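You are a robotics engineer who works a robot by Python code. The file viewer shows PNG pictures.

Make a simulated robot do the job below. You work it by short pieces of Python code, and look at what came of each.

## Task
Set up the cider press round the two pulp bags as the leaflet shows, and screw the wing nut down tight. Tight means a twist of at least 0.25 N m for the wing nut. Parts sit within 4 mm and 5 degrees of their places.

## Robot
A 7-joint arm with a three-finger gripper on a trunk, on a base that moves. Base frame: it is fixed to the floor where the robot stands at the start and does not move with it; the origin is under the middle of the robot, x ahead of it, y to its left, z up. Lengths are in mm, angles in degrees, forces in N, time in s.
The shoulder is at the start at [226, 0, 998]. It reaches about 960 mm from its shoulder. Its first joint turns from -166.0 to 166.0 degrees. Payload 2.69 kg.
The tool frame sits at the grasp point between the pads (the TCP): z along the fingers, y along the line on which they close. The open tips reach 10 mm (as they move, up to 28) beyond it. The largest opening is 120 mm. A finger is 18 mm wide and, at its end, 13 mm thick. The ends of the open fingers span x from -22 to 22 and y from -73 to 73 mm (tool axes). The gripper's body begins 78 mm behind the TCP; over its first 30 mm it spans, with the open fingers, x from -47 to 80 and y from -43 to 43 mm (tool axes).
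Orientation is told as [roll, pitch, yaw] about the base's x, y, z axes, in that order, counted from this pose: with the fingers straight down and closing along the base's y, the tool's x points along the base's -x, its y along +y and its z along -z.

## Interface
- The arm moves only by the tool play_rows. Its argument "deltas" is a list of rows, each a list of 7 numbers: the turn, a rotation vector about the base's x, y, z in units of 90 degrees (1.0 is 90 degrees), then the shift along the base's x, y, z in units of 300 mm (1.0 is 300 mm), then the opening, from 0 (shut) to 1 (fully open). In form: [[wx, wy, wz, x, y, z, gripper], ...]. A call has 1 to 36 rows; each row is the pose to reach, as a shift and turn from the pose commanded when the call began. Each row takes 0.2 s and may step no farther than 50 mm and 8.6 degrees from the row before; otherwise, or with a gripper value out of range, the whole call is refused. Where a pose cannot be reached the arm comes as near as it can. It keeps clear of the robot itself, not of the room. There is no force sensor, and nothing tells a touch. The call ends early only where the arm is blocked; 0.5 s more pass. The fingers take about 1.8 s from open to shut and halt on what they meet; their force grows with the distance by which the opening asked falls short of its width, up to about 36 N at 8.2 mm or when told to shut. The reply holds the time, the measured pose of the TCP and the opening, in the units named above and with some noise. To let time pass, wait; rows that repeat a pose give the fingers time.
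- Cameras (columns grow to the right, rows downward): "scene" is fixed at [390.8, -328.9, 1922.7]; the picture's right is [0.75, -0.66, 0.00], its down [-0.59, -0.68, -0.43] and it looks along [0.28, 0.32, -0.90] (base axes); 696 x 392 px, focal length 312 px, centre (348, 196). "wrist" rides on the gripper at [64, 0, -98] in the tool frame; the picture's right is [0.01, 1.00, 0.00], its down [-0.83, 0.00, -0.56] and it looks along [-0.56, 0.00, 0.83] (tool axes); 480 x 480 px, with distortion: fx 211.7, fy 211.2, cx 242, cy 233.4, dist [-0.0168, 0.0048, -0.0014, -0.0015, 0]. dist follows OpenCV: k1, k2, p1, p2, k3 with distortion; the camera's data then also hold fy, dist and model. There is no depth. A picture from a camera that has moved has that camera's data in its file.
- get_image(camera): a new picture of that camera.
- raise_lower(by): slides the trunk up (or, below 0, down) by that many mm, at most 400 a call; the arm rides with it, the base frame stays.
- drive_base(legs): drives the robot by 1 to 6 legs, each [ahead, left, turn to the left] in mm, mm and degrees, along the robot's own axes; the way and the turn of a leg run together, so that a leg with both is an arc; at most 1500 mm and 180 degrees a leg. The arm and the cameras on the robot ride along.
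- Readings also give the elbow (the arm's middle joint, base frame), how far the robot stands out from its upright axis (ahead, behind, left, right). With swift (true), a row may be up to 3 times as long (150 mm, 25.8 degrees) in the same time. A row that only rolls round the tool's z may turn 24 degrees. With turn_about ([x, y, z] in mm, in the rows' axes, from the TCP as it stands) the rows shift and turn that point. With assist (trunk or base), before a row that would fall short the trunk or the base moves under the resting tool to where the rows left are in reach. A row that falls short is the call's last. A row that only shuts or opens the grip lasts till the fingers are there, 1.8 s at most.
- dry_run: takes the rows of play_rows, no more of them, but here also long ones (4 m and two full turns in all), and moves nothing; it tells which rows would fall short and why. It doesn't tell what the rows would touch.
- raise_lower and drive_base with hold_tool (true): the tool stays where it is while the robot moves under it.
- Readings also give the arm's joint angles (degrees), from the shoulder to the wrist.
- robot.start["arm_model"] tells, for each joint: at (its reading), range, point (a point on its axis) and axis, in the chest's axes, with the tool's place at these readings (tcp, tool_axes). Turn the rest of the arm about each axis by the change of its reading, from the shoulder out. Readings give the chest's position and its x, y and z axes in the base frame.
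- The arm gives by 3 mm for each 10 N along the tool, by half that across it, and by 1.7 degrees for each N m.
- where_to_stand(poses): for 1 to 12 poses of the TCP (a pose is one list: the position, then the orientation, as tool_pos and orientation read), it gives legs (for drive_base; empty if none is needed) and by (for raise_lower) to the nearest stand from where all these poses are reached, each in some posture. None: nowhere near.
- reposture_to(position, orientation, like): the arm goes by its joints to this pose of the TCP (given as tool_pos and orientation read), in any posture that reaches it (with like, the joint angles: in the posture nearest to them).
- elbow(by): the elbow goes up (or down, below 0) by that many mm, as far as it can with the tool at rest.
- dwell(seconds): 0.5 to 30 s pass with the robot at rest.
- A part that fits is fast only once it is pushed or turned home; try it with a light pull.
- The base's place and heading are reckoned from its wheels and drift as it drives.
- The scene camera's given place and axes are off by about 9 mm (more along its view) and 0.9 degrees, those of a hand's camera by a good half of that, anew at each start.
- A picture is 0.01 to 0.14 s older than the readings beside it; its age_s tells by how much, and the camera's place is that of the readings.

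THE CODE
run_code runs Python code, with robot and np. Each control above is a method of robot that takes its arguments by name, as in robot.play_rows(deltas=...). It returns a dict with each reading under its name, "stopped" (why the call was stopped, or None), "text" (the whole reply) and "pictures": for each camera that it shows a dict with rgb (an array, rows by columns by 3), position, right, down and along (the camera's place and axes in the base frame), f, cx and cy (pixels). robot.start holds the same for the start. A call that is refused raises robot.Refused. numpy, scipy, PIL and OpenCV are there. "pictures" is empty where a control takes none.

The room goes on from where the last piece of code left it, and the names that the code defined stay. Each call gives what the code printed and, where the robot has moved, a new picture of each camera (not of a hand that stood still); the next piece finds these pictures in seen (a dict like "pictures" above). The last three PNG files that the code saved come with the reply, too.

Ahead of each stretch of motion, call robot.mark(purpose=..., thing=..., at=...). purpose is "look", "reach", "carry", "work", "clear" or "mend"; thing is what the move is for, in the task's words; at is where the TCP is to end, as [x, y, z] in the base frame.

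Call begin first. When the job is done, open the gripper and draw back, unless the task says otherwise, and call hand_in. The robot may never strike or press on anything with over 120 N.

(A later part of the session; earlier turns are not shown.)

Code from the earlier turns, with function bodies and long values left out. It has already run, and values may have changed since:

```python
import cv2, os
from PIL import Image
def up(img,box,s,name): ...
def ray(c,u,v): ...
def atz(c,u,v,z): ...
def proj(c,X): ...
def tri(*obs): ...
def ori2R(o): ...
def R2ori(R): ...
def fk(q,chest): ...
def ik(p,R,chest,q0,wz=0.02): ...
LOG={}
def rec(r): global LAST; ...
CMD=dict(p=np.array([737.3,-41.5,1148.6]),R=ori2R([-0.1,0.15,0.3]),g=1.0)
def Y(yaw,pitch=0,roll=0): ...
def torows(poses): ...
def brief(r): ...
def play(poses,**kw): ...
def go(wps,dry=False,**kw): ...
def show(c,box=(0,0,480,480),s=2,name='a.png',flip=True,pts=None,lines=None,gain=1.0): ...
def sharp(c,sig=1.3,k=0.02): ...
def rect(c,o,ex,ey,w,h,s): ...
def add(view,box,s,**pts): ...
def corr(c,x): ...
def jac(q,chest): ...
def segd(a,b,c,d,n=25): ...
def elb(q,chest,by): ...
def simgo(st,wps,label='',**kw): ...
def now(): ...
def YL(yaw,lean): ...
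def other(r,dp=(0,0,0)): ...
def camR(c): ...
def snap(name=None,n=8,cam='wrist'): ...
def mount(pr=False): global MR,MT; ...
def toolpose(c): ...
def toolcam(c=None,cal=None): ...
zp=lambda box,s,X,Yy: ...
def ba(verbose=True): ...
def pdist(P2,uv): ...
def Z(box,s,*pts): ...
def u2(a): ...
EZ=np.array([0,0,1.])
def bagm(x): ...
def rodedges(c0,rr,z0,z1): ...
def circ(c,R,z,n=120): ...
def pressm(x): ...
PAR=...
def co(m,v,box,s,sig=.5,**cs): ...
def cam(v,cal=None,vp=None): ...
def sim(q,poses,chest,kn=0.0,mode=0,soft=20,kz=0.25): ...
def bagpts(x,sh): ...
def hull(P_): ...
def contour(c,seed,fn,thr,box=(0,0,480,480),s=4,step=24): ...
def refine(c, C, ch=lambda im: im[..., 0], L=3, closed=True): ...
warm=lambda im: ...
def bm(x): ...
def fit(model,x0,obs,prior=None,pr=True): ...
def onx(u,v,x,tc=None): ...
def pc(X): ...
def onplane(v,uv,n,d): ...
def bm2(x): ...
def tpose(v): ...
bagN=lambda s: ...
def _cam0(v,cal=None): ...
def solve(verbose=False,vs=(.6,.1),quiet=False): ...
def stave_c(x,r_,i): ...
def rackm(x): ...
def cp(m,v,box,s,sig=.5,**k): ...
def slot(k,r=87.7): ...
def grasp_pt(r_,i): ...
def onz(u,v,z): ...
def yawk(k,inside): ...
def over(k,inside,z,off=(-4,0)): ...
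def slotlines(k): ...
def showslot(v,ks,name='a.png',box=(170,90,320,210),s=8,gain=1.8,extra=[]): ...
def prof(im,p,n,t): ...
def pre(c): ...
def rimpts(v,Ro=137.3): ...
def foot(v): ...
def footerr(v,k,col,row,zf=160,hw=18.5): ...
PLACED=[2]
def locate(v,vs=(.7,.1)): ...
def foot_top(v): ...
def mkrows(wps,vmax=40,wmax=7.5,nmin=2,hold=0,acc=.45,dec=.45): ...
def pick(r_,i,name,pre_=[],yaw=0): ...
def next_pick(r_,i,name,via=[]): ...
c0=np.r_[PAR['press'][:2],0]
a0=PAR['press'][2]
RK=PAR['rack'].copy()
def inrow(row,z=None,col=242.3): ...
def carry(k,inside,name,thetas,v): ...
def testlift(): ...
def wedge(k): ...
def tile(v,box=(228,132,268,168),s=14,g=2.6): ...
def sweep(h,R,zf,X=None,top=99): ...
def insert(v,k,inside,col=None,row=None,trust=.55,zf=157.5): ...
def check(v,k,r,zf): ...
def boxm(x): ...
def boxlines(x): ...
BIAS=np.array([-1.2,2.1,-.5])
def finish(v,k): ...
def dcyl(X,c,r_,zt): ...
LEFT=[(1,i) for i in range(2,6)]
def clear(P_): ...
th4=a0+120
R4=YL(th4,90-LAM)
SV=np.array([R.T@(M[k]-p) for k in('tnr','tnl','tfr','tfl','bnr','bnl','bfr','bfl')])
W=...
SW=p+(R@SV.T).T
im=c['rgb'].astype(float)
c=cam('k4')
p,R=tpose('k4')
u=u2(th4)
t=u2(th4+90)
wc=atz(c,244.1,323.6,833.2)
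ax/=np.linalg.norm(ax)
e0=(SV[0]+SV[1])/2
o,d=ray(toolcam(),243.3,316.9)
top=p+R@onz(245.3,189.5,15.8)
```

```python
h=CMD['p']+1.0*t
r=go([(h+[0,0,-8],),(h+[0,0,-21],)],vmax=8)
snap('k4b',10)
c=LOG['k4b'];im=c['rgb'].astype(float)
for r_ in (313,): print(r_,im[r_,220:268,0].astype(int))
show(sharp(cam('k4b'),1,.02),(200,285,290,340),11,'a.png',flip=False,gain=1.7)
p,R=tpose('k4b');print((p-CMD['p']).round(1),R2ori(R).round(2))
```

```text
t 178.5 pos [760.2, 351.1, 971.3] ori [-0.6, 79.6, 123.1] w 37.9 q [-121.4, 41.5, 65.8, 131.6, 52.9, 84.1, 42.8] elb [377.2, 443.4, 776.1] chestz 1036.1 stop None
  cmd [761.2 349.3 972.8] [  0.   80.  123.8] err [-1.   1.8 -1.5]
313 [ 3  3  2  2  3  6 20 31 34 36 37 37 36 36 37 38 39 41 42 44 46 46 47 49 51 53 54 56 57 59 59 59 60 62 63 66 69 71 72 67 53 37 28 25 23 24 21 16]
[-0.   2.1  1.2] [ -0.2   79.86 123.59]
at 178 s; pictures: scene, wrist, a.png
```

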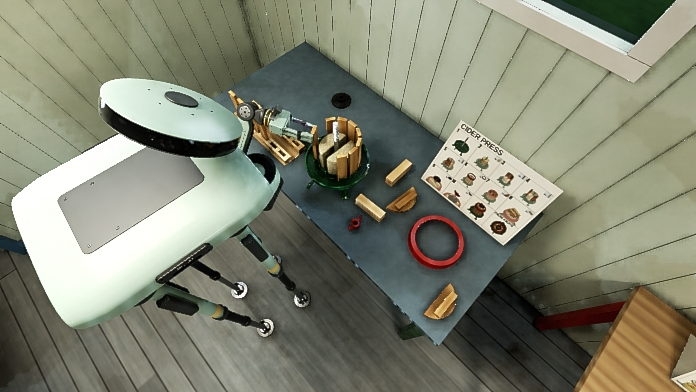

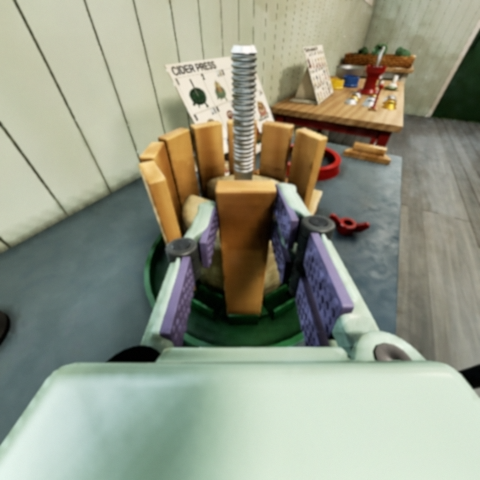

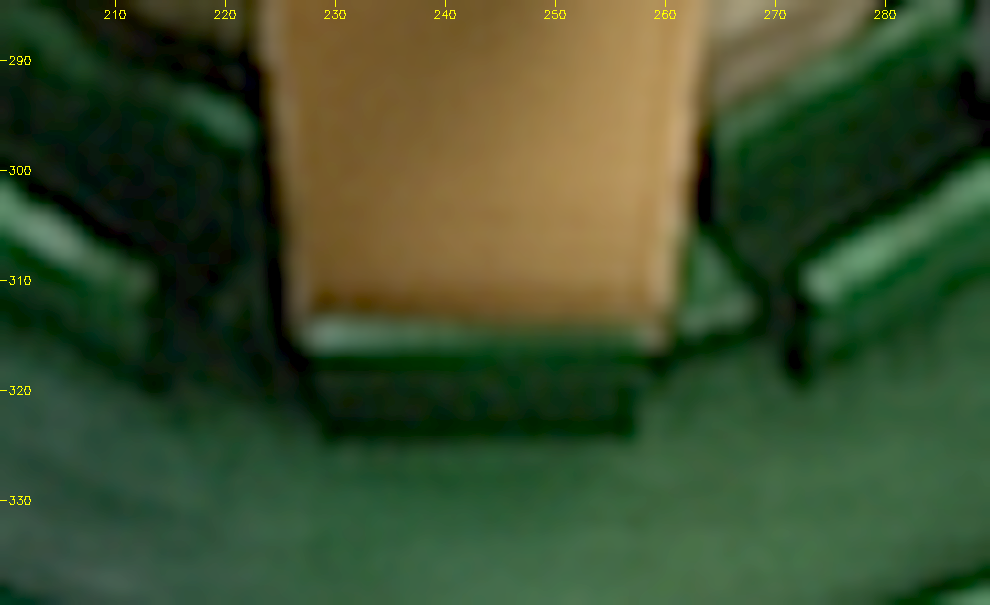

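```python
r=go([(CMD['p']+[0,0,-14.6],)],vmax=5)
snap('k4d',8)
p,R=tpose('k4d');print((p-CMD['p']).round(1),R2ori(R).round(2))
show(sharp(cam('k4d'),1,.02),(150,110,340,340),4,'a.png',flip=False,gain=1.3)
for v in('k4','k4b','k4d'):
    print(LOG[v]['rgb'][176:194,238:252].astype(float).sum(2).mean(1).round(0))
```

```text
t 180.3 pos [760.8, 351.6, 962.2] ori [-0.9, 80.2, 122.7] w 37.9 q [-115.0, 30.6, 56.6, 131.3, 58.6, 93.6, 38.8] elb [424.7, 409.3, 734.4] chestz 1037.2 stop None
  cmd [761.2 349.3 958.2] [  0.   80.  123.8] err [-0.4  2.3  4. ]
[-1.9  3.2  2.3] [ -0.66  80.23 122.96]
[472. 427. 497. 552. 548. 540. 541. 540. 536. 530. 528. 534. 548. 547. 511. 456. 386. 296.]
[233. 240. 252. 327. 449. 520. 536. 536. 532. 527. 524. 531. 544. 544. 508. 450. 381. 295.]
[267. 264. 272. 341. 453. 517. 531. 531. 526. 521. 518. 524. 538. 536. 498. 436. 361. 267.]
at 180 s; pictures: scene, wrist, a.png
```

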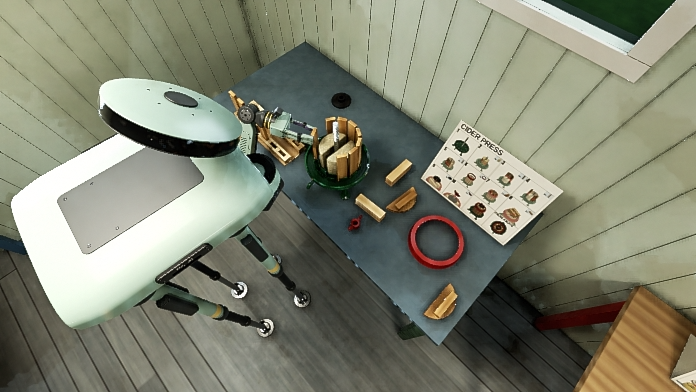

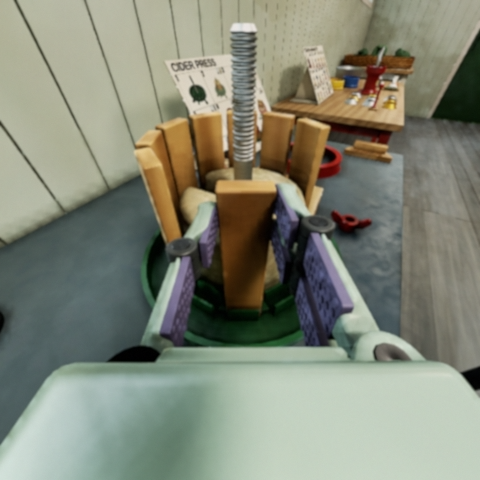

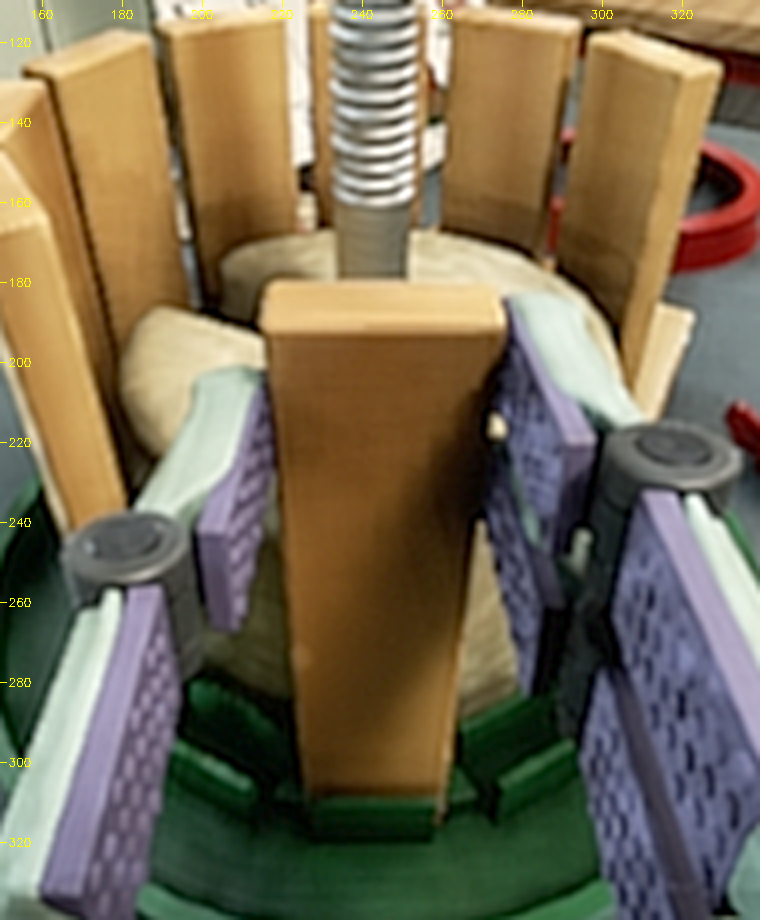

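```python
PLACED.append(4)
c=cam('k4d')
show(sharp(c,1,.02),(215,10,275,185),6,'a.png',flip=False)
u=u2(th4);t=u2(th4+90)
# sample the front of the spindle in (angle,z)
zz=np.arange(930,1060,.1);rows=[]
for a in np.arange(-60,61,2):
    P_=c0+9.8*u2(th4+a)+zz[:,None]*EZ;uv=proj(c,P_).astype(np.float32)
    rows.append(cv2.remap(c['rgb'],uv[None,:,0],uv[None,:,1],cv2.INTER_CUBIC)[0].astype(float).mean(1))
A=np.array(rows)
Image.fromarray(cv2.resize(A.T[::-1].astype(np.uint8),(360,1000))).save('b.png')
m=(zz>975)&(zz<1040)
for pitch in np.arange(3,7.1,.25):
    z_=((A[:,m]-A[:,m].mean(1,keepdims=True))*np.exp(-2j*np.pi*zz[m]/pitch)).mean(1)
    print(pitch,np.abs(z_).mean().round(1),np.degrees(np.unwrap(np.angle(z_)))[::10].round(0))
# stave tops
L=[]
for k in PLACED:
    uu=u2(a0+30*k);tt=u2(a0+30*k+90);L.append(np.array([slot(k)+a*7*uu+b_*19.2*tt+979*EZ for a,b_ in((1,1),(1,-1),(-1,-1),(-1,1),(1,1))]))
show(sharp(c,1,.02),(125,95,345,205),5,'c.png',flip=False,lines=L)
```

```text
3.0 0.7 [-144. -184. -143. -208. -130.  -72.  -86.]
3.25 1.6 [ 36.  81.  76.  75. 138. 138. 128.]
3.5 0.8 [ 63. 115. 186. 219. 233. 311. 385.]
3.75 3.5 [-148.   41.  100.  107.   86.   55.  181.]
4.0 9.5 [-113.  -30.  -32.  -32.  -25.  -30.  -41.]
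4.25 3.1 [ 94.  97. 163. 161. 159. 105. 118.]
4.5 1.4 [-164. -104.   13.   22.   38.   73.  184.]
4.75 1.2 [-124.  -15.   35.  -85.   -7. -113. -133.]
5.0 3.6 [ -97.  -81.  -54.  -50.  -40.  -68. -103.]
5.25 2.8 [130. 129. 144. 153. 242. 227.  78.]
5.5 2.4 [ -1. -26. -44.  61. 136. 185. 228.]
5.75 2.0 [ -52.  -55.  -96. -294. -298. -308. -385.]
6.0 1.4 [125. 151. 179. 191. 145. 141. 109.]
6.25 1.5 [107. 106.  63.  60. 223. 140.  14.]
6.5 1.6 [-177. -142. -255. -274. -480. -463. -504.]
6.75 1.4 [ 96. 190. 282. 343. 414. 486. 465.]
7.0 2.0 [ 51. -11.   5.  91. 140. 146. 184.]
at 180 s; pictures: a.png, b.png, c.png
```

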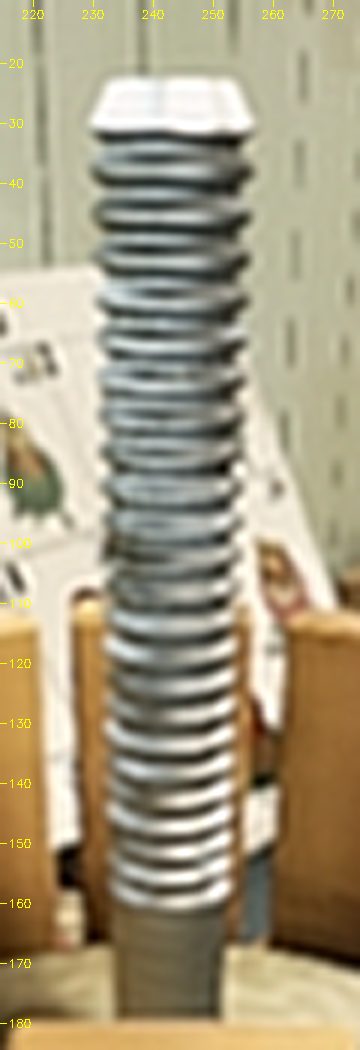

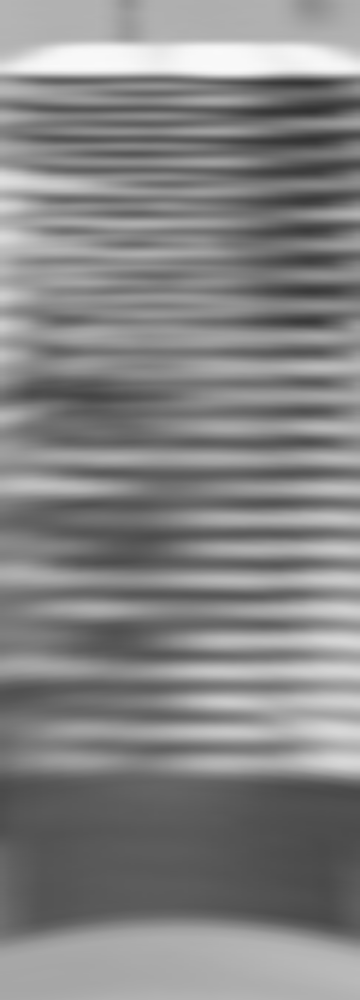

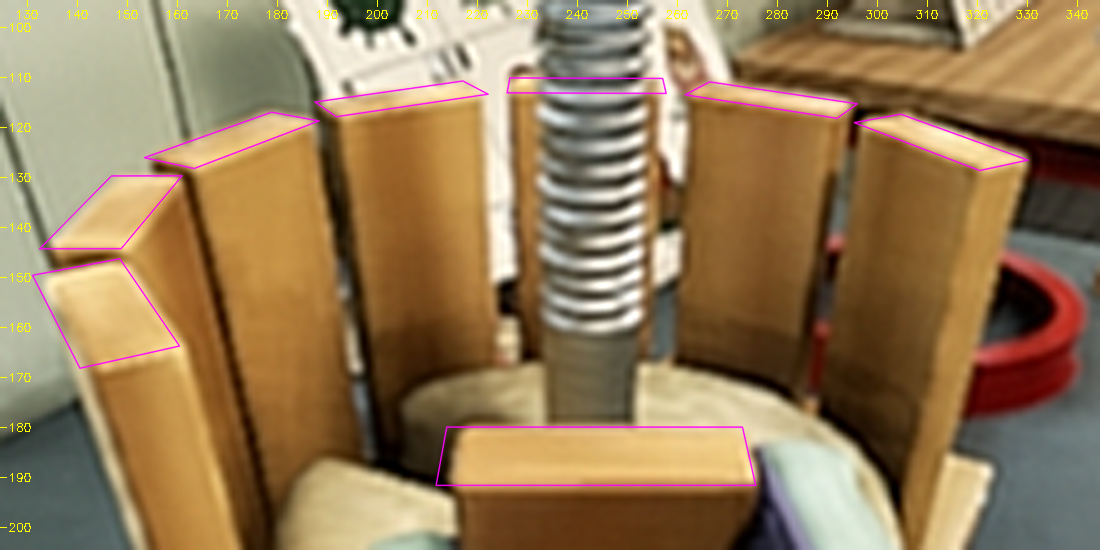

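```python
g=grasp_pt(1,2)-BIAS;Rp=YL(RK[2],0);p0=CMD['p'].copy()
Wn=[(p0+45*u2(th4)+[0,0,22],YL(th4-2,76),.42),(np.array([705,470,1020.]),YL(108,40),.34),(g+[0,0,75]-22*u2(RK[2]),YL(96,5),.28),(g+[0,0,25],Rp,.27),(g,Rp,.24)]
st=now();st['g']=.44
sv=dict(CMD);CMD['g']=.44;poses=mkrows(Wn,vmax=40);CMD.update(sv)
o=sim(st['q'],poses,st['ch'])
for x,ps in zip(o,poses): print(ps[0].round(0),R2ori(ps[1]).round(0),x[0].round(0),'elb',x[1][3].round(0),'wr',x[1][5].round(0),round(clear(x[1])))
print(robot.dry_run(deltas=torows(poses))['text'])
```

```text
[754. 360. 965.] [ -0.  79. 123.] [-115.   33.   55.  130.   57.   94.   39.] elb [418. 420. 746.] wr [ 627.  553. 1009.] -106
[738. 384. 979.] [ -0.  76. 122.] [-114.   39.   52.  127.   53.   97.   39.] elb [407. 447. 770.] wr [ 616.  578. 1034.] -82
[728. 405. 991.] [ -2.  70. 118.] [-112.   47.   49.  123.   50.  100.   41.] elb [402. 483. 807.] wr [ 619.  597. 1073.] -45
[ 721.  422. 1002.] [ -2.  63. 115.] [-110.   54.   48.  119.   49.  104.   42.] elb [401. 510. 844.] wr [ 626.  608. 1110.] -8
[ 716.  437. 1011.] [ -2.  55. 112.] [-109.   61.   47.  116.   48.  107.   44.] elb [400. 531. 881.] wr [ 635.  613. 1144.] 29
[ 712.  451. 1017.] [ -1.  48. 110.] [-109.   68.   49.  114.   48.  110.   48.] elb [395. 547. 921.] wr [ 646.  615. 1173.] 69
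[ 706.  466. 1020.] [ -0.  41. 108.] [-110.   75.   52.  112.   48.  112.   53.] elb [386. 556. 963.] wr [ 656.  614. 1196.] 111
[ 700.  484. 1019.] [ -1.  34. 106.] [-112.   81.   55.  110.   50.  112.   59.] elb [ 373.  558. 1001.] wr [ 661.  611. 1213.] 149
[ 692.  502. 1015.] [ -1.  27. 103.] [-115.   87.   58.  110.   53.  112.   67.] elb [ 358.  555. 1035.] wr [ 663.  607. 1224.] 183
[ 684.  521. 1007.] [ -1.  20. 101.] [-117.   92.   62.  111.   56.  110.   73.] elb [ 346.  549. 1065.] wr [ 665.  600. 1228.] 190
[678. 539. 997.] [-1. 13. 99.] [-119.   95.   64.  112.   61.  109.   79.] elb [ 337.  543. 1087.] wr [ 667.  592. 1226.] 186
[674. 557. 984.] [-0.  6. 96.] [-120.   98.   67.  114.   66.  107.   83.] elb [ 331.  538. 1100.] wr [ 671.  581. 1218.] 176
[672. 577. 953.] [-0.  2. 95.] [-121.   96.   70.  116.   73.  105.   87.] elb [ 327.  538. 1088.] wr [ 671.  584. 1188.] 146
[672. 581. 921.] [ 0.  0. 94.] [-122.   94.   74.  118.   78.  102.   87.] elb [ 322.  538. 1073.] wr [ 672.  581. 1156.] 114
[672. 581. 907.] [ 0.  0. 94.] [-122.   93.   75.  119.   80.  101.   87.] elb [ 321.  538. 1066.] wr [ 672.  581. 1142.] 100
every row is in reach
at 180 s; pictures: scene, wrist
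```

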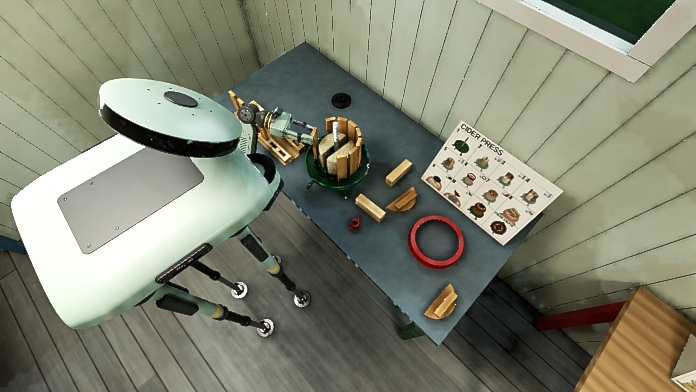

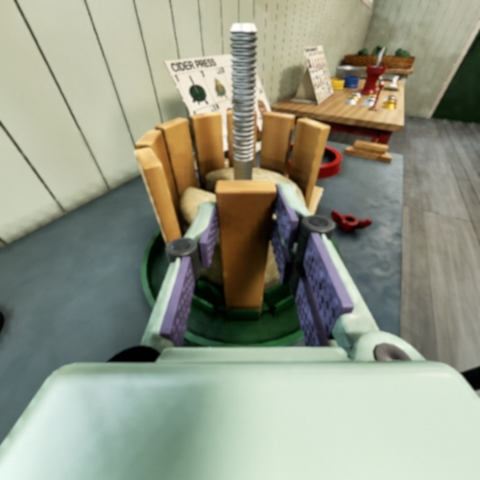

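```python
robot.mark(purpose='clear',thing='stave',at=(p0+45*u2(th4)+[0,0,22]).round().tolist())
play([(p0+[0,0,1.5],R4,0.42)])
robot.mark(purpose='reach',thing='side stave',at=g.round().tolist())
r=play(mkrows(Wn,vmax=40)+[(g,Rp,0.0)])
assert 12.5<r['width']<15.5,r['width']
snap('pk12',4)
LEFT.remove((1,2)) if (1,2) in LEFT else None
print(LEFT, foot_top('pk12'), foot_top('pk11'))
```

```text
t 181.0 pos [760.5, 350.8, 958.4] ori [-0.2, 79.7, 123.8] w 49.9 q [-114.8, 30.9, 56.6, 131.2, 58.9, 93.5, 38.6] elb [423.6, 411.2, 734.9] chestz 1036.8 stop None
  cmd [761.2 349.3 959.7] [  0.   80.  123.8] err [-0.7  1.5 -1.3]
t 185.5 pos [671.2, 581.1, 907.5] ori [0.0, 0.0, 93.7] w 13.9 q [-119.7, 87.4, 70.4, 118.9, 82.6, 108.3, 86.7] elb [329.3, 546.8, 1023.0] chestz 1029.0 stop None
  cmd [671.9 581.3 906.6] [ 0.   0.  93.9] err [-0.7 -0.2  0.9]
[(1, 3), (1, 4), (1, 5)] 221.5 223.9
at 186 s; pictures: scene, wrist
```

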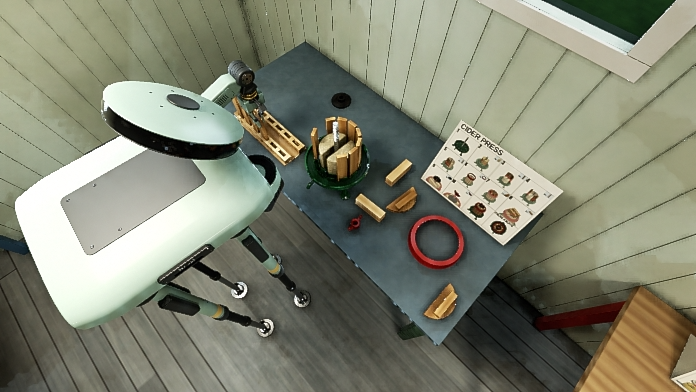

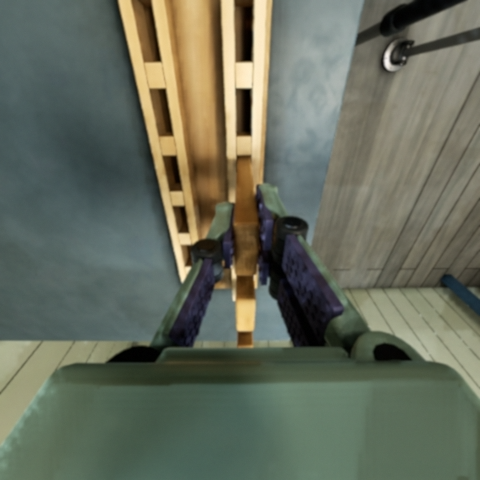

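```python
testlift()
carry(3,False,'side stave',[(94,175)],'k3')
```

```text
t 186.5 pos [671.8, 583.2, 917.7] ori [-0.1, 0.0, 93.7] w 13.9 q [-119.3, 88.4, 69.2, 118.1, 81.3, 109.0, 86.7] elb [332.9, 545.5, 1031.4] chestz 1028.9 stop None
  cmd [671.9 581.3 918.6] [ 0.   0.  93.9] err [-0.1  1.9 -0.9]
carry 20 rows q [-86. 105.  63. 122.  62. 103. 134.] elb [ 537.  556. 1139.] minclear 81 minelbz 1048 short 0.0 margin [43. 19. 77. 25. 85.  8. 35.]
t 191.0 pos [812.5, 345.0, 998.5] ori [-0.2, 0.1, 3.8] w 13.9 q [-86.7, 106.5, 64.0, 122.0, 61.5, 101.9, 134.4] elb [529.3, 553.8, 1144.5] chestz 1026.2 stop None
  cmd [ 813.3  343.8 1000.5] [0.  0.  3.8] err [-0.8  1.2 -2. ]
locate 50 [ 0.11  1.34 -0.8  -0.04 -0.01 -0.03] med 0.17
foot px [241.68 145.45   8.55] top 222.7
foot in tool [  0.9  -1.8 157.5] needed shift in tool x,y [-7.85  0.54] tool-cmd [-2.   2.9 -0.4] ori [-0.14  0.16  4.01] want -176.22
at 191 s; pictures: scene, wrist, a.png
```

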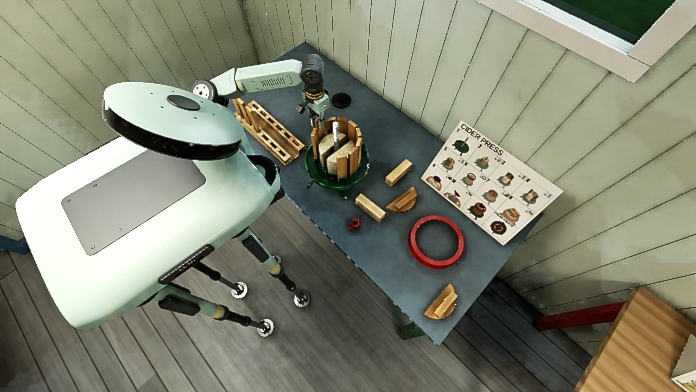

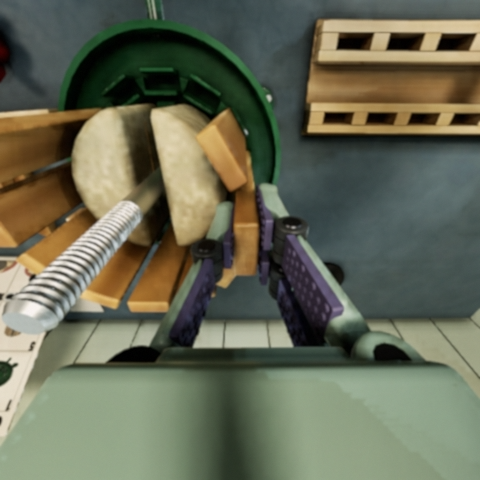

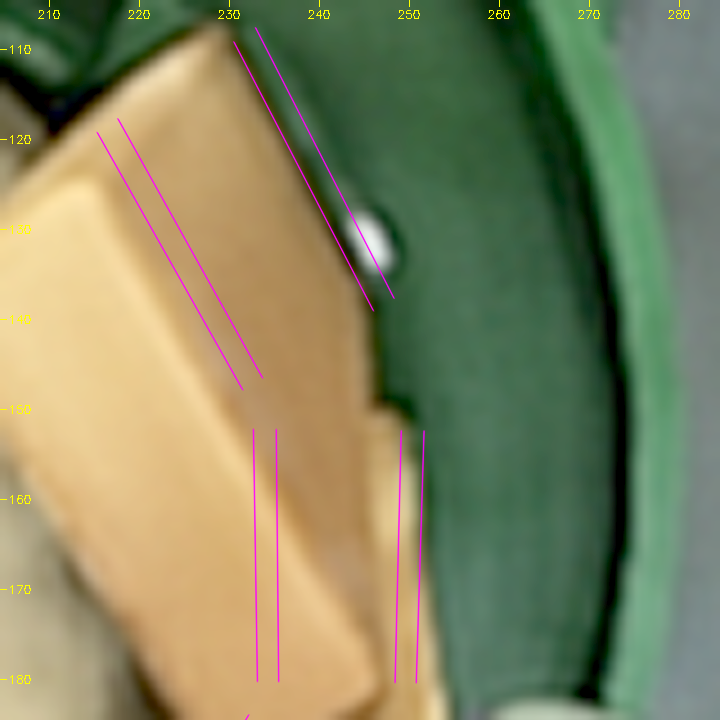

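```python
for v in('k10','k9','k8'):
    fc=foot(v);print(v,np.round(fc,2),'right',round(fc[0]+.1+fc[2]/2,2),foot_top(v),(onz(fc[0],fc[1],157.5)-[19.5,0,0]).round(1))
for v in('k8','k3'):
    im=LOG[v]['rgb'].astype(int)
    print(v);print(np.arange(243,256));print(im[145:160,243:256,0])
show(sharp(cam('k3'),1,.02),(205,130,285,290),6,'a.png',flip=False,gain=1.3)
show(sharp(cam('k8'),1,.02),(205,130,285,290),6,'b.png',flip=False,gain=1.3)
```

```text
k10 [242.45 151.65  13.3 ] right 249.2 227.3 [ -6.   -0.9 157.5]
k9 [244.2  148.75  13.6 ] right 251.1 223.1 [ -2.7   1.1 157.5]
k8 [243.85 150.6   13.2 ] right 250.55 224.4 [ -4.8   0.7 157.5]
k8
[243 244 245 246 247 248 249 250 251 252 253 254 255]
[[ 18  16  14  12  12  11   8   5   7   5   1   1  10]
 [  9   8   6   5   5   5   2   0   0   0   1   2  13]
 [  0   0   0   0   1   1   1   0   0   1   2   4  17]
 [  0   0   0   1   3   4   3   1   0   1   2   5  19]
 [  5   4   4   7   8   8   6   4   1   1   2   6  19]
 [ 28  26  24  25  26  22  17  10   3   1   2   7  20]
 [ 71  68  64  58  53  46  37  22   9   3   3   9  20]
 [109 105  99  90  79  68  55  36  15   4   5  11  21]
 [124 120 115 106  94  84  71  49  24   8   5  12  21]
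 [129 125 121 114 106  97  84  62  34  12   6  12  21]
 [134 130 125 121 115 108  95  74  44  18   7  12  22]
 [139 133 129 126 121 114 103  83  52  22   8  13  21]
 [141 136 133 130 126 118 107  88  57  25   9  12  20]
 [145 139 135 133 128 122 111  92  61  27  10  12  19]
 [149 143 140 136 132 125 114  96  64  29  10  11  16]]
k3
[243 244 245 246 247 248 249 250 251 252 253 254 255]
[[134 123  92  51  23  15  15  19  23  27  30  33  35]
 [136 125  95  54  24  15  14  17  22  26  29  33  35]
 [137 127  97  55  24  14  13  16  21  25  29  32  35]
 [139 129 101  60  28  14  11  13  18  24  28  31  34]
 [139 132 108  70  38  21  11  10  16  22  26  28  33]
 [140 135 118  93  69  47  25  13  16  22  25  28  32]
 [141 140 133 123 108  82  51  26  19  22  25  27  32]
 [141 141 142 141 131 108  76  45  27  24  25  28  32]
 [141 141 144 148 143 125  95  60  35  26  26  28  32]
 [141 141 145 152 153 138 108  69  38  27  25  28  31]
 [142 142 147 156 160 149 121  80  44  28  25  27  30]
 [142 142 147 158 165 159 138  98  55  31  26  27  30]
 [142 143 149 162 172 171 155 118  67  34  26  28  29]
 [142 143 149 166 178 180 169 131  76  36  27  27  29]
 [143 143 150 167 183 189 179 140  81  38  26  27  28]]
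at 191 s; pictures: a.png, b.png
```

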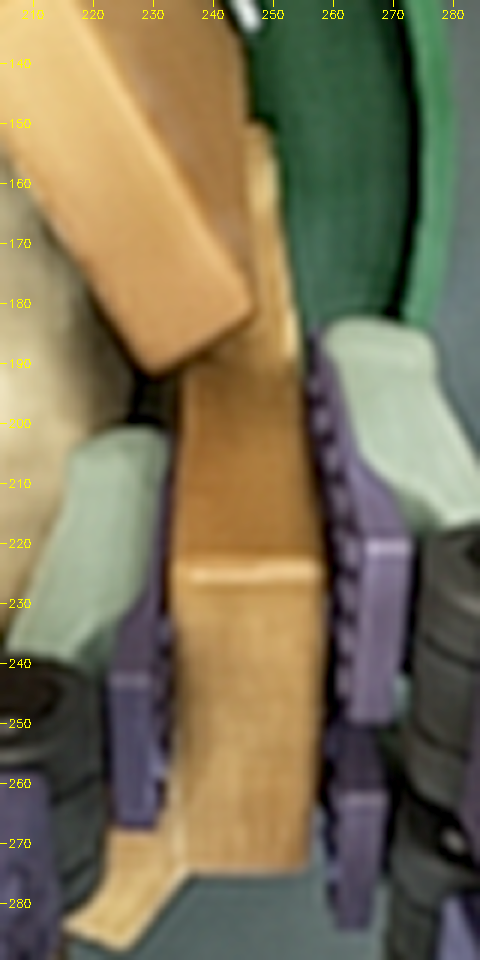

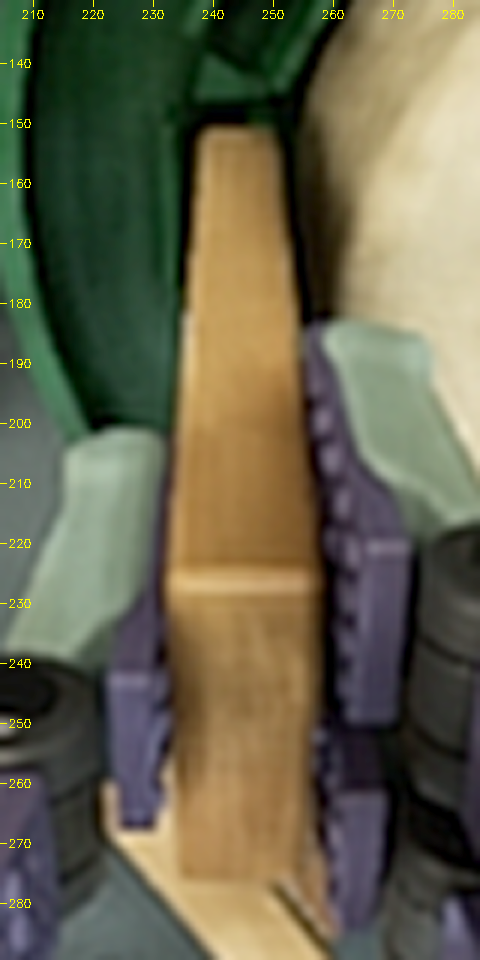

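```python
insert('k3',3,False,col=243.5,row=150.0)
```

```text
foot in tool [ -4.1   0.3 157.5] needed shift in tool x,y [-2.81 -1.62] tool-cmd [-2.   2.9 -0.4] ori [-0.14  0.16  4.01] want -176.22
t 193.3 pos [813.2, 345.0, 979.2] ori [-0.2, 0.0, 3.9] w 13.9 q [-86.4, 104.8, 66.3, 123.7, 64.1, 100.4, 133.7] elb [535.9, 557.0, 1133.4] chestz 1027.2 stop None
  cmd [815.8 342.8 967. ] [0.  0.  3.8] err [-2.6  2.2 12.2]
!! stopped or short
Traceback (most recent call last):
  File "code103", line 2, in <module>
    insert('k3',3,False,col=243.5,row=150.0)
    ~~~~~~^^^^^^^^^^^^^^^^^^^^^^^^^^^^^^^^^^
  File "code77", line 9, in insert
    r=play(sweep(CMD['p']+e,CMD['R'],zf))
  File "code7", line 58, in play
    print('!! stopped or short'); raise RuntimeError('stopped')
                                  ^^^^^^^^^^^^^^^^^^^^^^^^^^^^^
RuntimeError: stopped
at 193 s; pictures: scene, wrist
```

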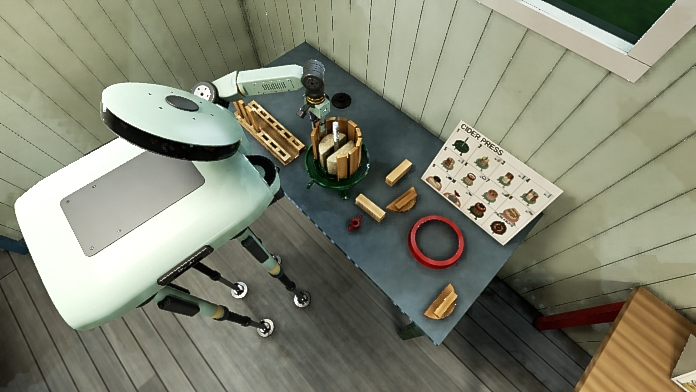

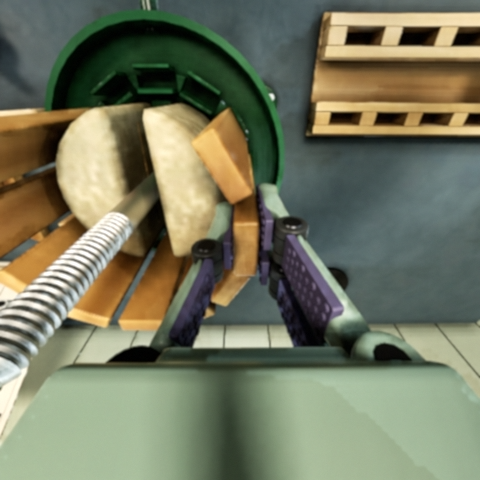

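```python
snap('k3c',10);locate('k3c');p,R=tpose('k3c');print(p.round(1),R2ori(R).round(2),toolpose('k3c')[0].round(1),foot_top('k3c'))
im=LOG['k3c']['rgb'].astype(int);print(np.arange(243,256));print(im[145:160,243:256,0])
show(sharp(cam('k3c'),1,.02),(205,100,285,190),10,'a.png',flip=False,gain=1.6,lines=slotlines(3)+slotlines(4)+[wedge(3)])
show(sharp(cam('k3c'),1,.02),(195,130,295,320),5,'b.png',flip=False,gain=1.3)
show(sharp(cam('k3c'),1,.02),(80,40,240,130),7,'c.png',flip=False,gain=1.8,lines=slotlines(5)+slotlines(6)+slotlines(7)+[wedge(5),wedge(6),wedge(4)])
```

```text
locate 51 [ 1.27  0.83 -0.37 -0.04  0.09  0.01] med 0.2
[812.1 345.1 980.6] [-0.03 -0.07  4.01] [811.7 343.6 979.7] 222.0
[243 244 245 246 247 248 249 250 251 252 253 254 255]
[[135 133 128 111  71  33  20  19  22  25  28  32  34]
 [137 135 132 116  75  35  20  19  20  24  28  33  34]
 [137 136 134 119  80  39  21  17  19  23  27  32  33]
 [138 136 135 121  85  44  22  17  19  21  26  30  31]
 [139 137 135 123  90  48  22  16  17  19  24  29  30]
 [139 137 135 126  96  54  23  14  13  16  24  29  31]
 [139 137 135 127 103  61  26  14  10  14  23  28  29]
 [139 137 134 129 108  69  33  19  12  13  21  27  28]
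 [139 137 134 130 115  85  52  30  17  15  20  25  27]
 [139 136 133 131 125 109  81  47  24  18  21  25  26]
 [138 136 133 132 131 126 104  63  30  22  23  25  26]
 [138 136 134 132 134 135 117  76  36  23  23  24  26]
 [138 136 134 133 135 140 128  88  43  23  20  23  25]
 [138 136 134 132 135 144 137 100  51  25  20  23  25]
 [138 137 135 134 137 147 145 110  59  28  21  23  24]]
at 193 s; pictures: a.png, b.png, c.png
```

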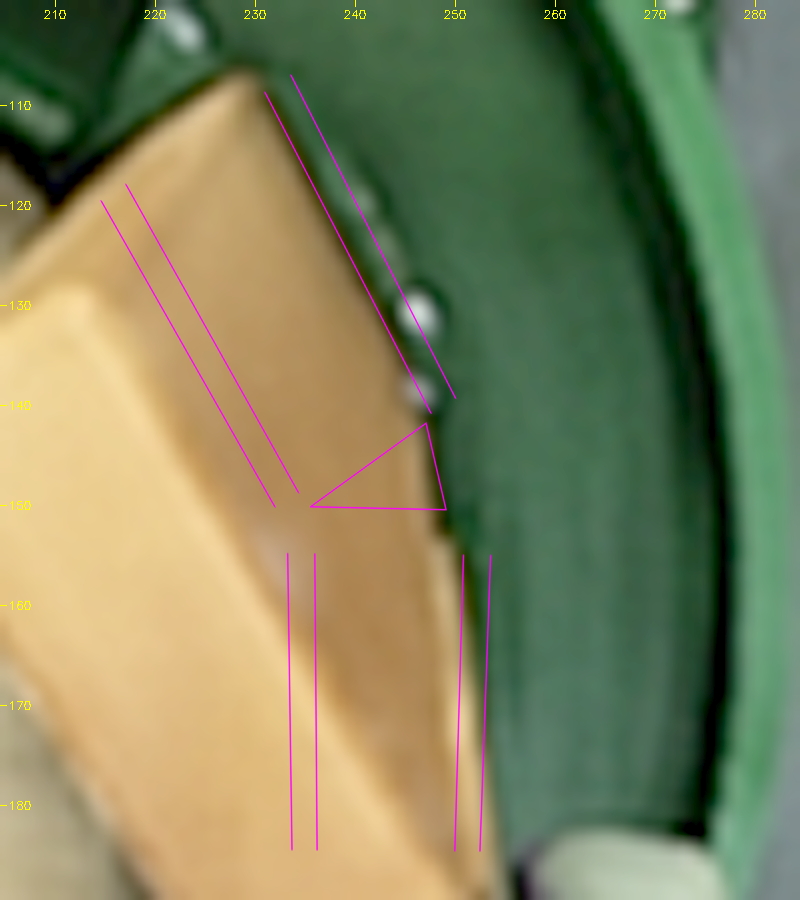

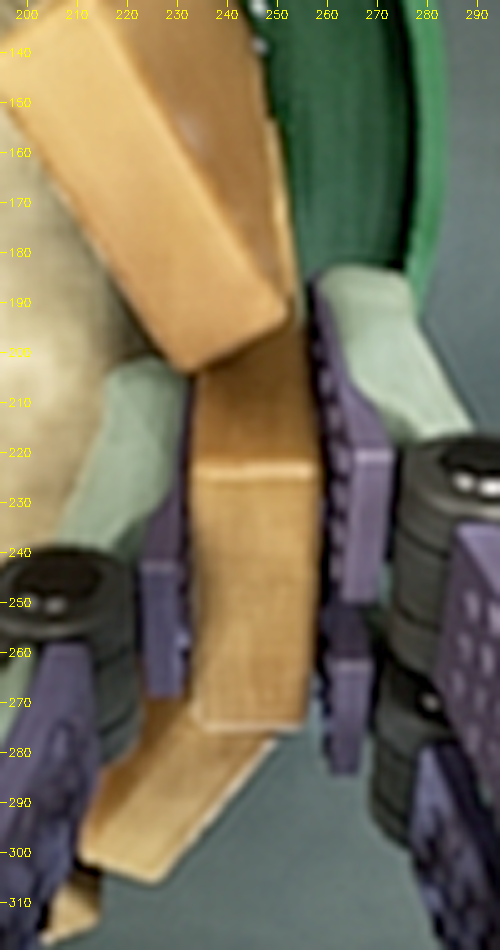

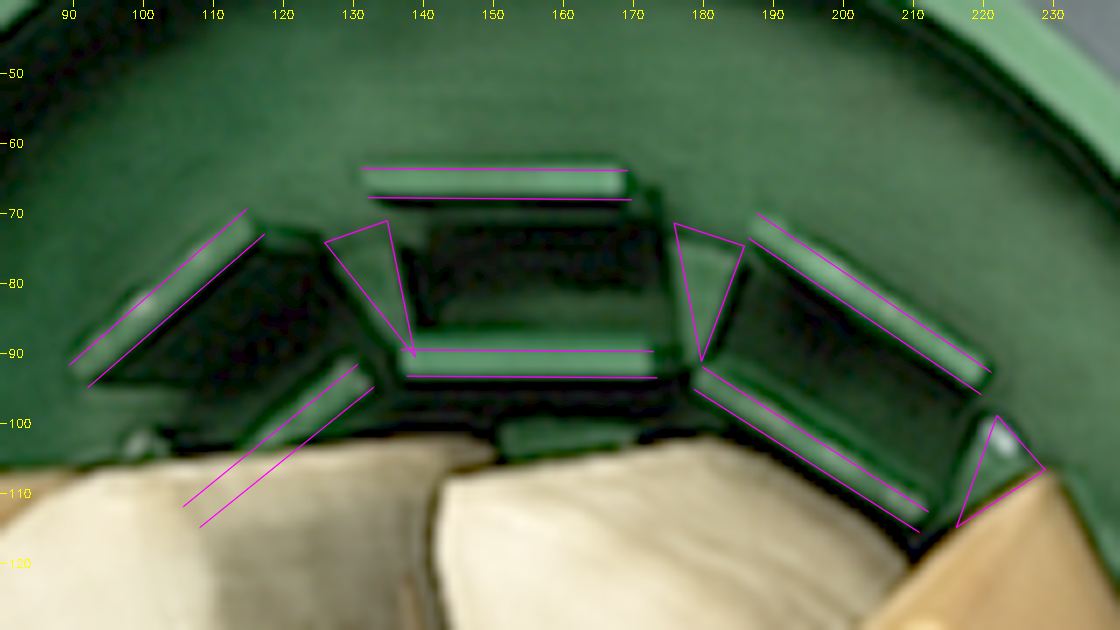

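```python
robot.mark(purpose='mend',thing='side stave',at=(slot(3)+[-8,0,968]).round().tolist())
R3=CMD['R'];X=R3[:,0];h=CMD['p'].copy()
r=play([(h+[0,0,8],R3,0),(h+[0,0,15],R3,0),(h+[0,0,16]+3.0*X,R3,0)])
snap('k3e',10);locate('k3e');p,R=tpose('k3e');print(p.round(1),R2ori(R).round(2),toolpose('k3e')[0].round(1),foot_top('k3e'))
im=LOG['k3e']['rgb'].astype(int);print(np.arange(243,256));print(im[147:160,243:256,0])
show(sharp(cam('k3e'),1,.02),(205,100,285,190),10,'a.png',flip=False,gain=1.6,lines=slotlines(3)+slotlines(4)+[wedge(3)])
```

```text
t 194.3 pos [811.9, 343.7, 982.6] ori [-0.3, 0.0, 3.8] w 13.9 q [-86.7, 104.8, 65.6, 123.6, 63.4, 100.8, 133.8] elb [530.1, 558.6, 1131.5] chestz 1026.0 stop None
  cmd [812.8 342.6 983. ] [0.  0.  3.8] err [-0.9  1.1 -0.4]
locate 51 [ 0.82  0.49 -2.2   0.    0.03 -0.  ] med 0.14
[811.9 345.7 983.1] [-0.23  0.06  3.89] [812.8 344.8 981. ] 222.2
[243 244 245 246 247 248 249 250 251 252 253 254 255]
[[133 132 128 111  72  33  18  17  19  23  27  30  32]
 [134 133 131 115  77  35  17  16  17  21  25  28  30]
 [135 134 133 118  78  36  16  15  16  20  24  27  29]
 [135 135 133 119  79  35  15  13  14  18  23  27  29]
 [136 135 134 120  81  37  16  11  10  14  21  26  28]
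 [136 134 133 120  87  46  23  15  11  12  20  24  25]
 [136 135 133 124  99  69  44  26  15  14  19  23  25]
 [136 134 134 128 116  98  73  43  23  18  20  23  25]
 [136 134 133 131 127 119  98  61  30  22  23  24  25]
 [136 135 133 132 133 132 115  75  37  24  23  24  24]
 [136 134 132 133 138 143 129  88  43  23  21  22  24]
 [136 134 131 132 141 153 141 100  51  25  19  22  23]
 [136 134 132 131 143 159 150 109  58  26  20  23  23]]
at 194 s; pictures: scene, wrist, a.png
```

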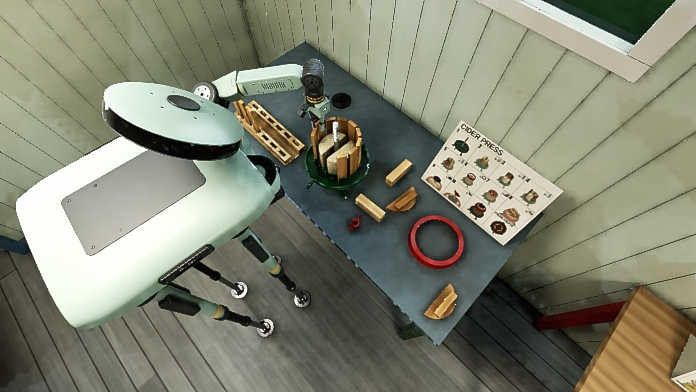

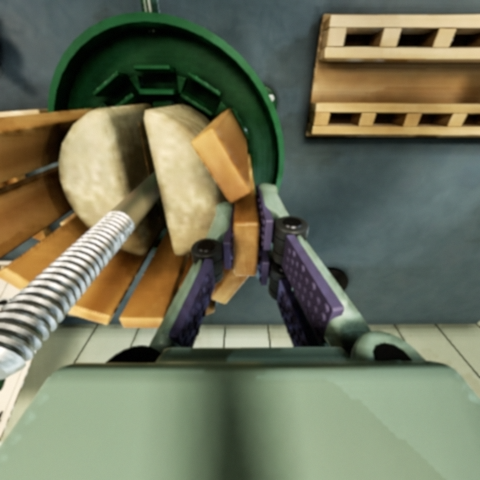

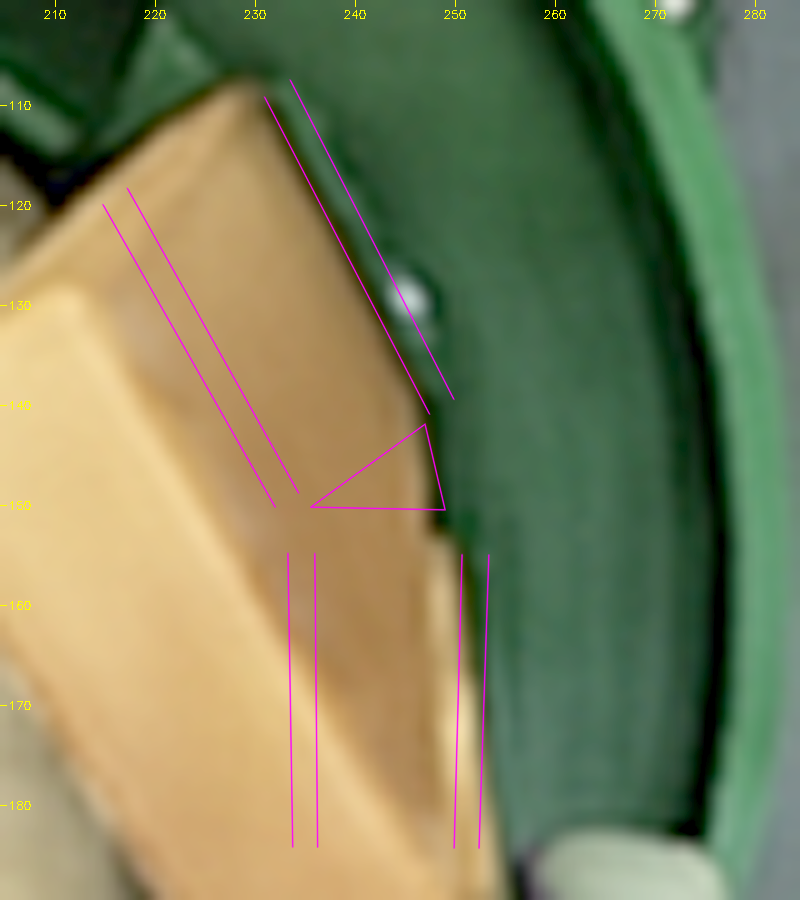

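```python
h=CMD['p']+2.7*X-0.6*R3[:,1]
r=play([(h,R3,0),(h+[0,0,-3],R3,0),(h+[0,0,-8],R3,0)])
snap('k3f',10);locate('k3f');p,R=tpose('k3f');print(p.round(1),R2ori(R).round(2),toolpose('k3f')[0].round(1),foot_top('k3f'))
im=LOG['k3f']['rgb'].astype(int);print(np.arange(243,256));print(im[147:160,243:256,0])
show(sharp(cam('k3f'),1,.02),(205,100,285,190),10,'a.png',flip=False,gain=1.6,lines=slotlines(3)+slotlines(4)+[wedge(3)])
```

```text
t 195.3 pos [809.1, 345.3, 973.5] ori [-0.2, 0.0, 3.9] w 13.9 q [-87.3, 104.8, 66.5, 124.9, 64.0, 99.7, 133.6] elb [530.1, 559.7, 1131.3] chestz 1026.5 stop None
  cmd [810.2 341.8 975. ] [0.  0.  3.8] err [-1.1  3.5 -1.5]
locate 50 [ 1.2   0.5  -1.27 -0.01  0.05  0.  ] med 0.2
[808.4 344.7 975.2] [ 0.01 -0.06  3.94] [808.7 343.4 973.9] 222.2
[243 244 245 246 247 248 249 250 251 252 253 254 255]
[[119 115 104  81  46  19  13  15  18  22  26  30  31]
 [121 117 109  88  53  23  14  14  18  22  25  29  31]
 [123 120 114  95  59  25  15  15  17  20  24  29  31]
 [124 122 118 101  64  27  14  13  15  18  24  29  30]
 [125 123 120 105  69  31  15  12  14  17  23  27  30]
 [125 124 122 108  74  37  19  14  13  16  21  26  28]
 [127 125 123 110  79  47  27  18  13  14  19  24  27]
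 [128 126 124 114  88  62  43  26  14  12  18  23  25]
 [128 127 124 116  98  77  58  36  17  10  16  22  25]
 [129 127 124 118 104  87  71  49  24  11  15  22  25]
 [129 127 124 120 110  97  85  62  32  13  15  22  25]
 [129 126 124 121 115 109 100  77  41  17  15  23  25]
 [129 126 123 121 122 124 118  91  50  21  17  22  25]]
at 195 s; pictures: scene, wrist, a.png
```

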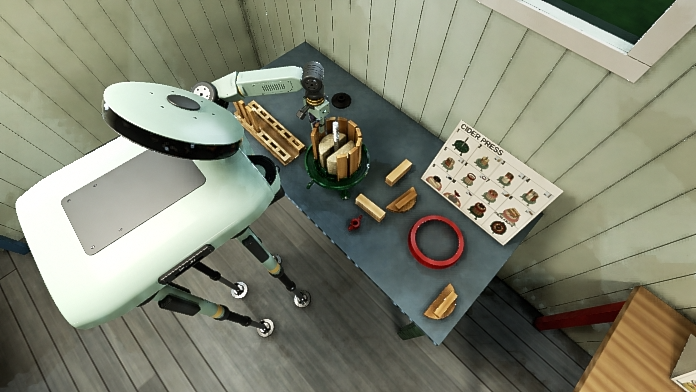

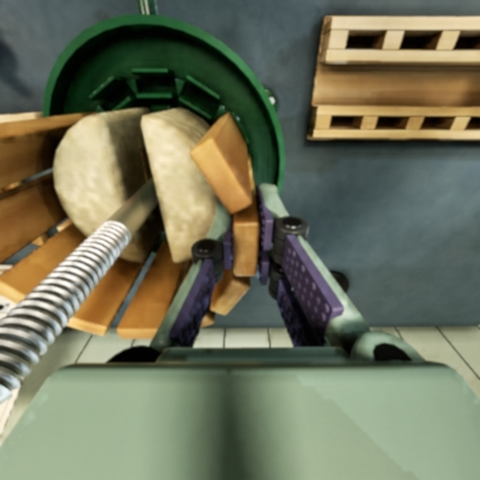

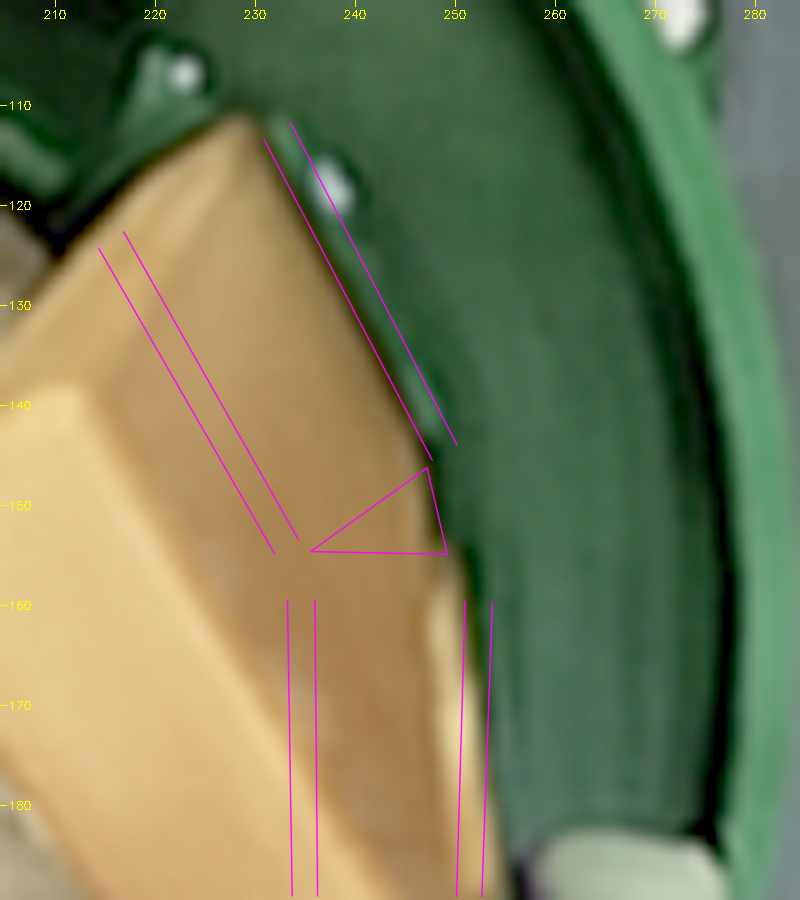

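```python
h=CMD['p'].copy()
r=play([(h+[0,0,-4.5]-1.5*X,R3,0),(h+[0,0,-8]-3*X,R3,0)])
check('k3f',3,r,157.5)
```

```text
t 196.0 pos [812.6, 344.3, 968.0] ori [-0.2, 0.4, 3.8] w 13.9 q [-86.7, 104.5, 67.5, 124.7, 64.6, 99.5, 133.6] elb [531.3, 558.2, 1131.1] chestz 1027.5 stop None
  cmd [813.2 342.  967. ] [0.  0.  3.8] err [-0.6  2.3  1. ]
seated z 968.3 w 13.9 top row 222.2 222.2
at 196 s; pictures: scene, wrist
```

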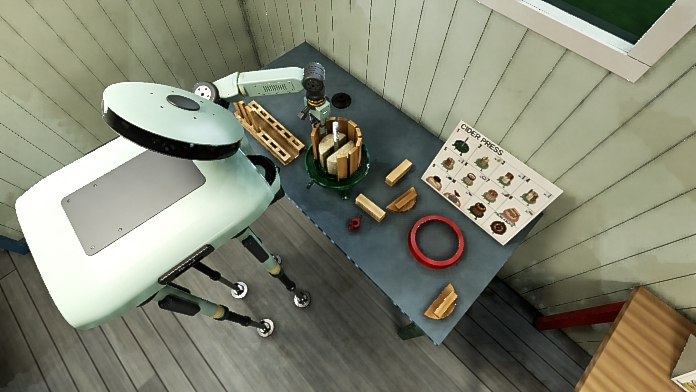

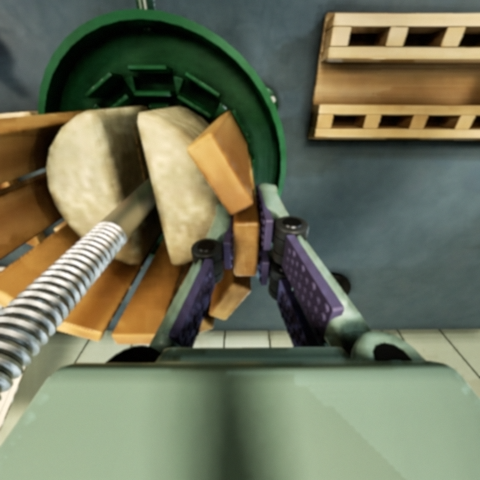

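```python
next_pick(1,3,'spout-side stave',[(np.array([745,475,1015.]),YL(50,0),.25)])
if (1,3) in LEFT: LEFT.remove((1,3))
print(LEFT,foot_top('pk13'))
```

```text
t 196.8 pos [811.9, 344.1, 965.5] ori [0.2, 0.1, 3.7] w 25.3 q [-86.8, 104.5, 67.6, 125.2, 65.1, 99.2, 133.4] elb [532.0, 559.1, 1127.6] chestz 1027.4 stop None
  cmd [813.2 342.  967. ] [0.  0.  3.8] err [-1.3  2.1 -1.5]
to pick 17 rows q [-122.  101.   80.  109.   77.   95.   98.] elb [ 325.  533. 1100.] minclear 65 minelbz 1100 short 0.0 margin [42. 15. 67. 23. 87. 12. 38.]
t 201.6 pos [666.3, 643.3, 908.5] ori [0.1, 0.0, 93.7] w 14.6 q [-119.4, 91.8, 73.4, 108.1, 82.9, 105.3, 96.8] elb [336.9, 544.2, 1047.7] chestz 1023.9 stop None
  cmd [667.8 641.  906.6] [ 0.   0.  93.9] err [-1.5  2.3  1.9]
[(1, 4), (1, 5)] 220.1
at 202 s; pictures: scene, wrist
```

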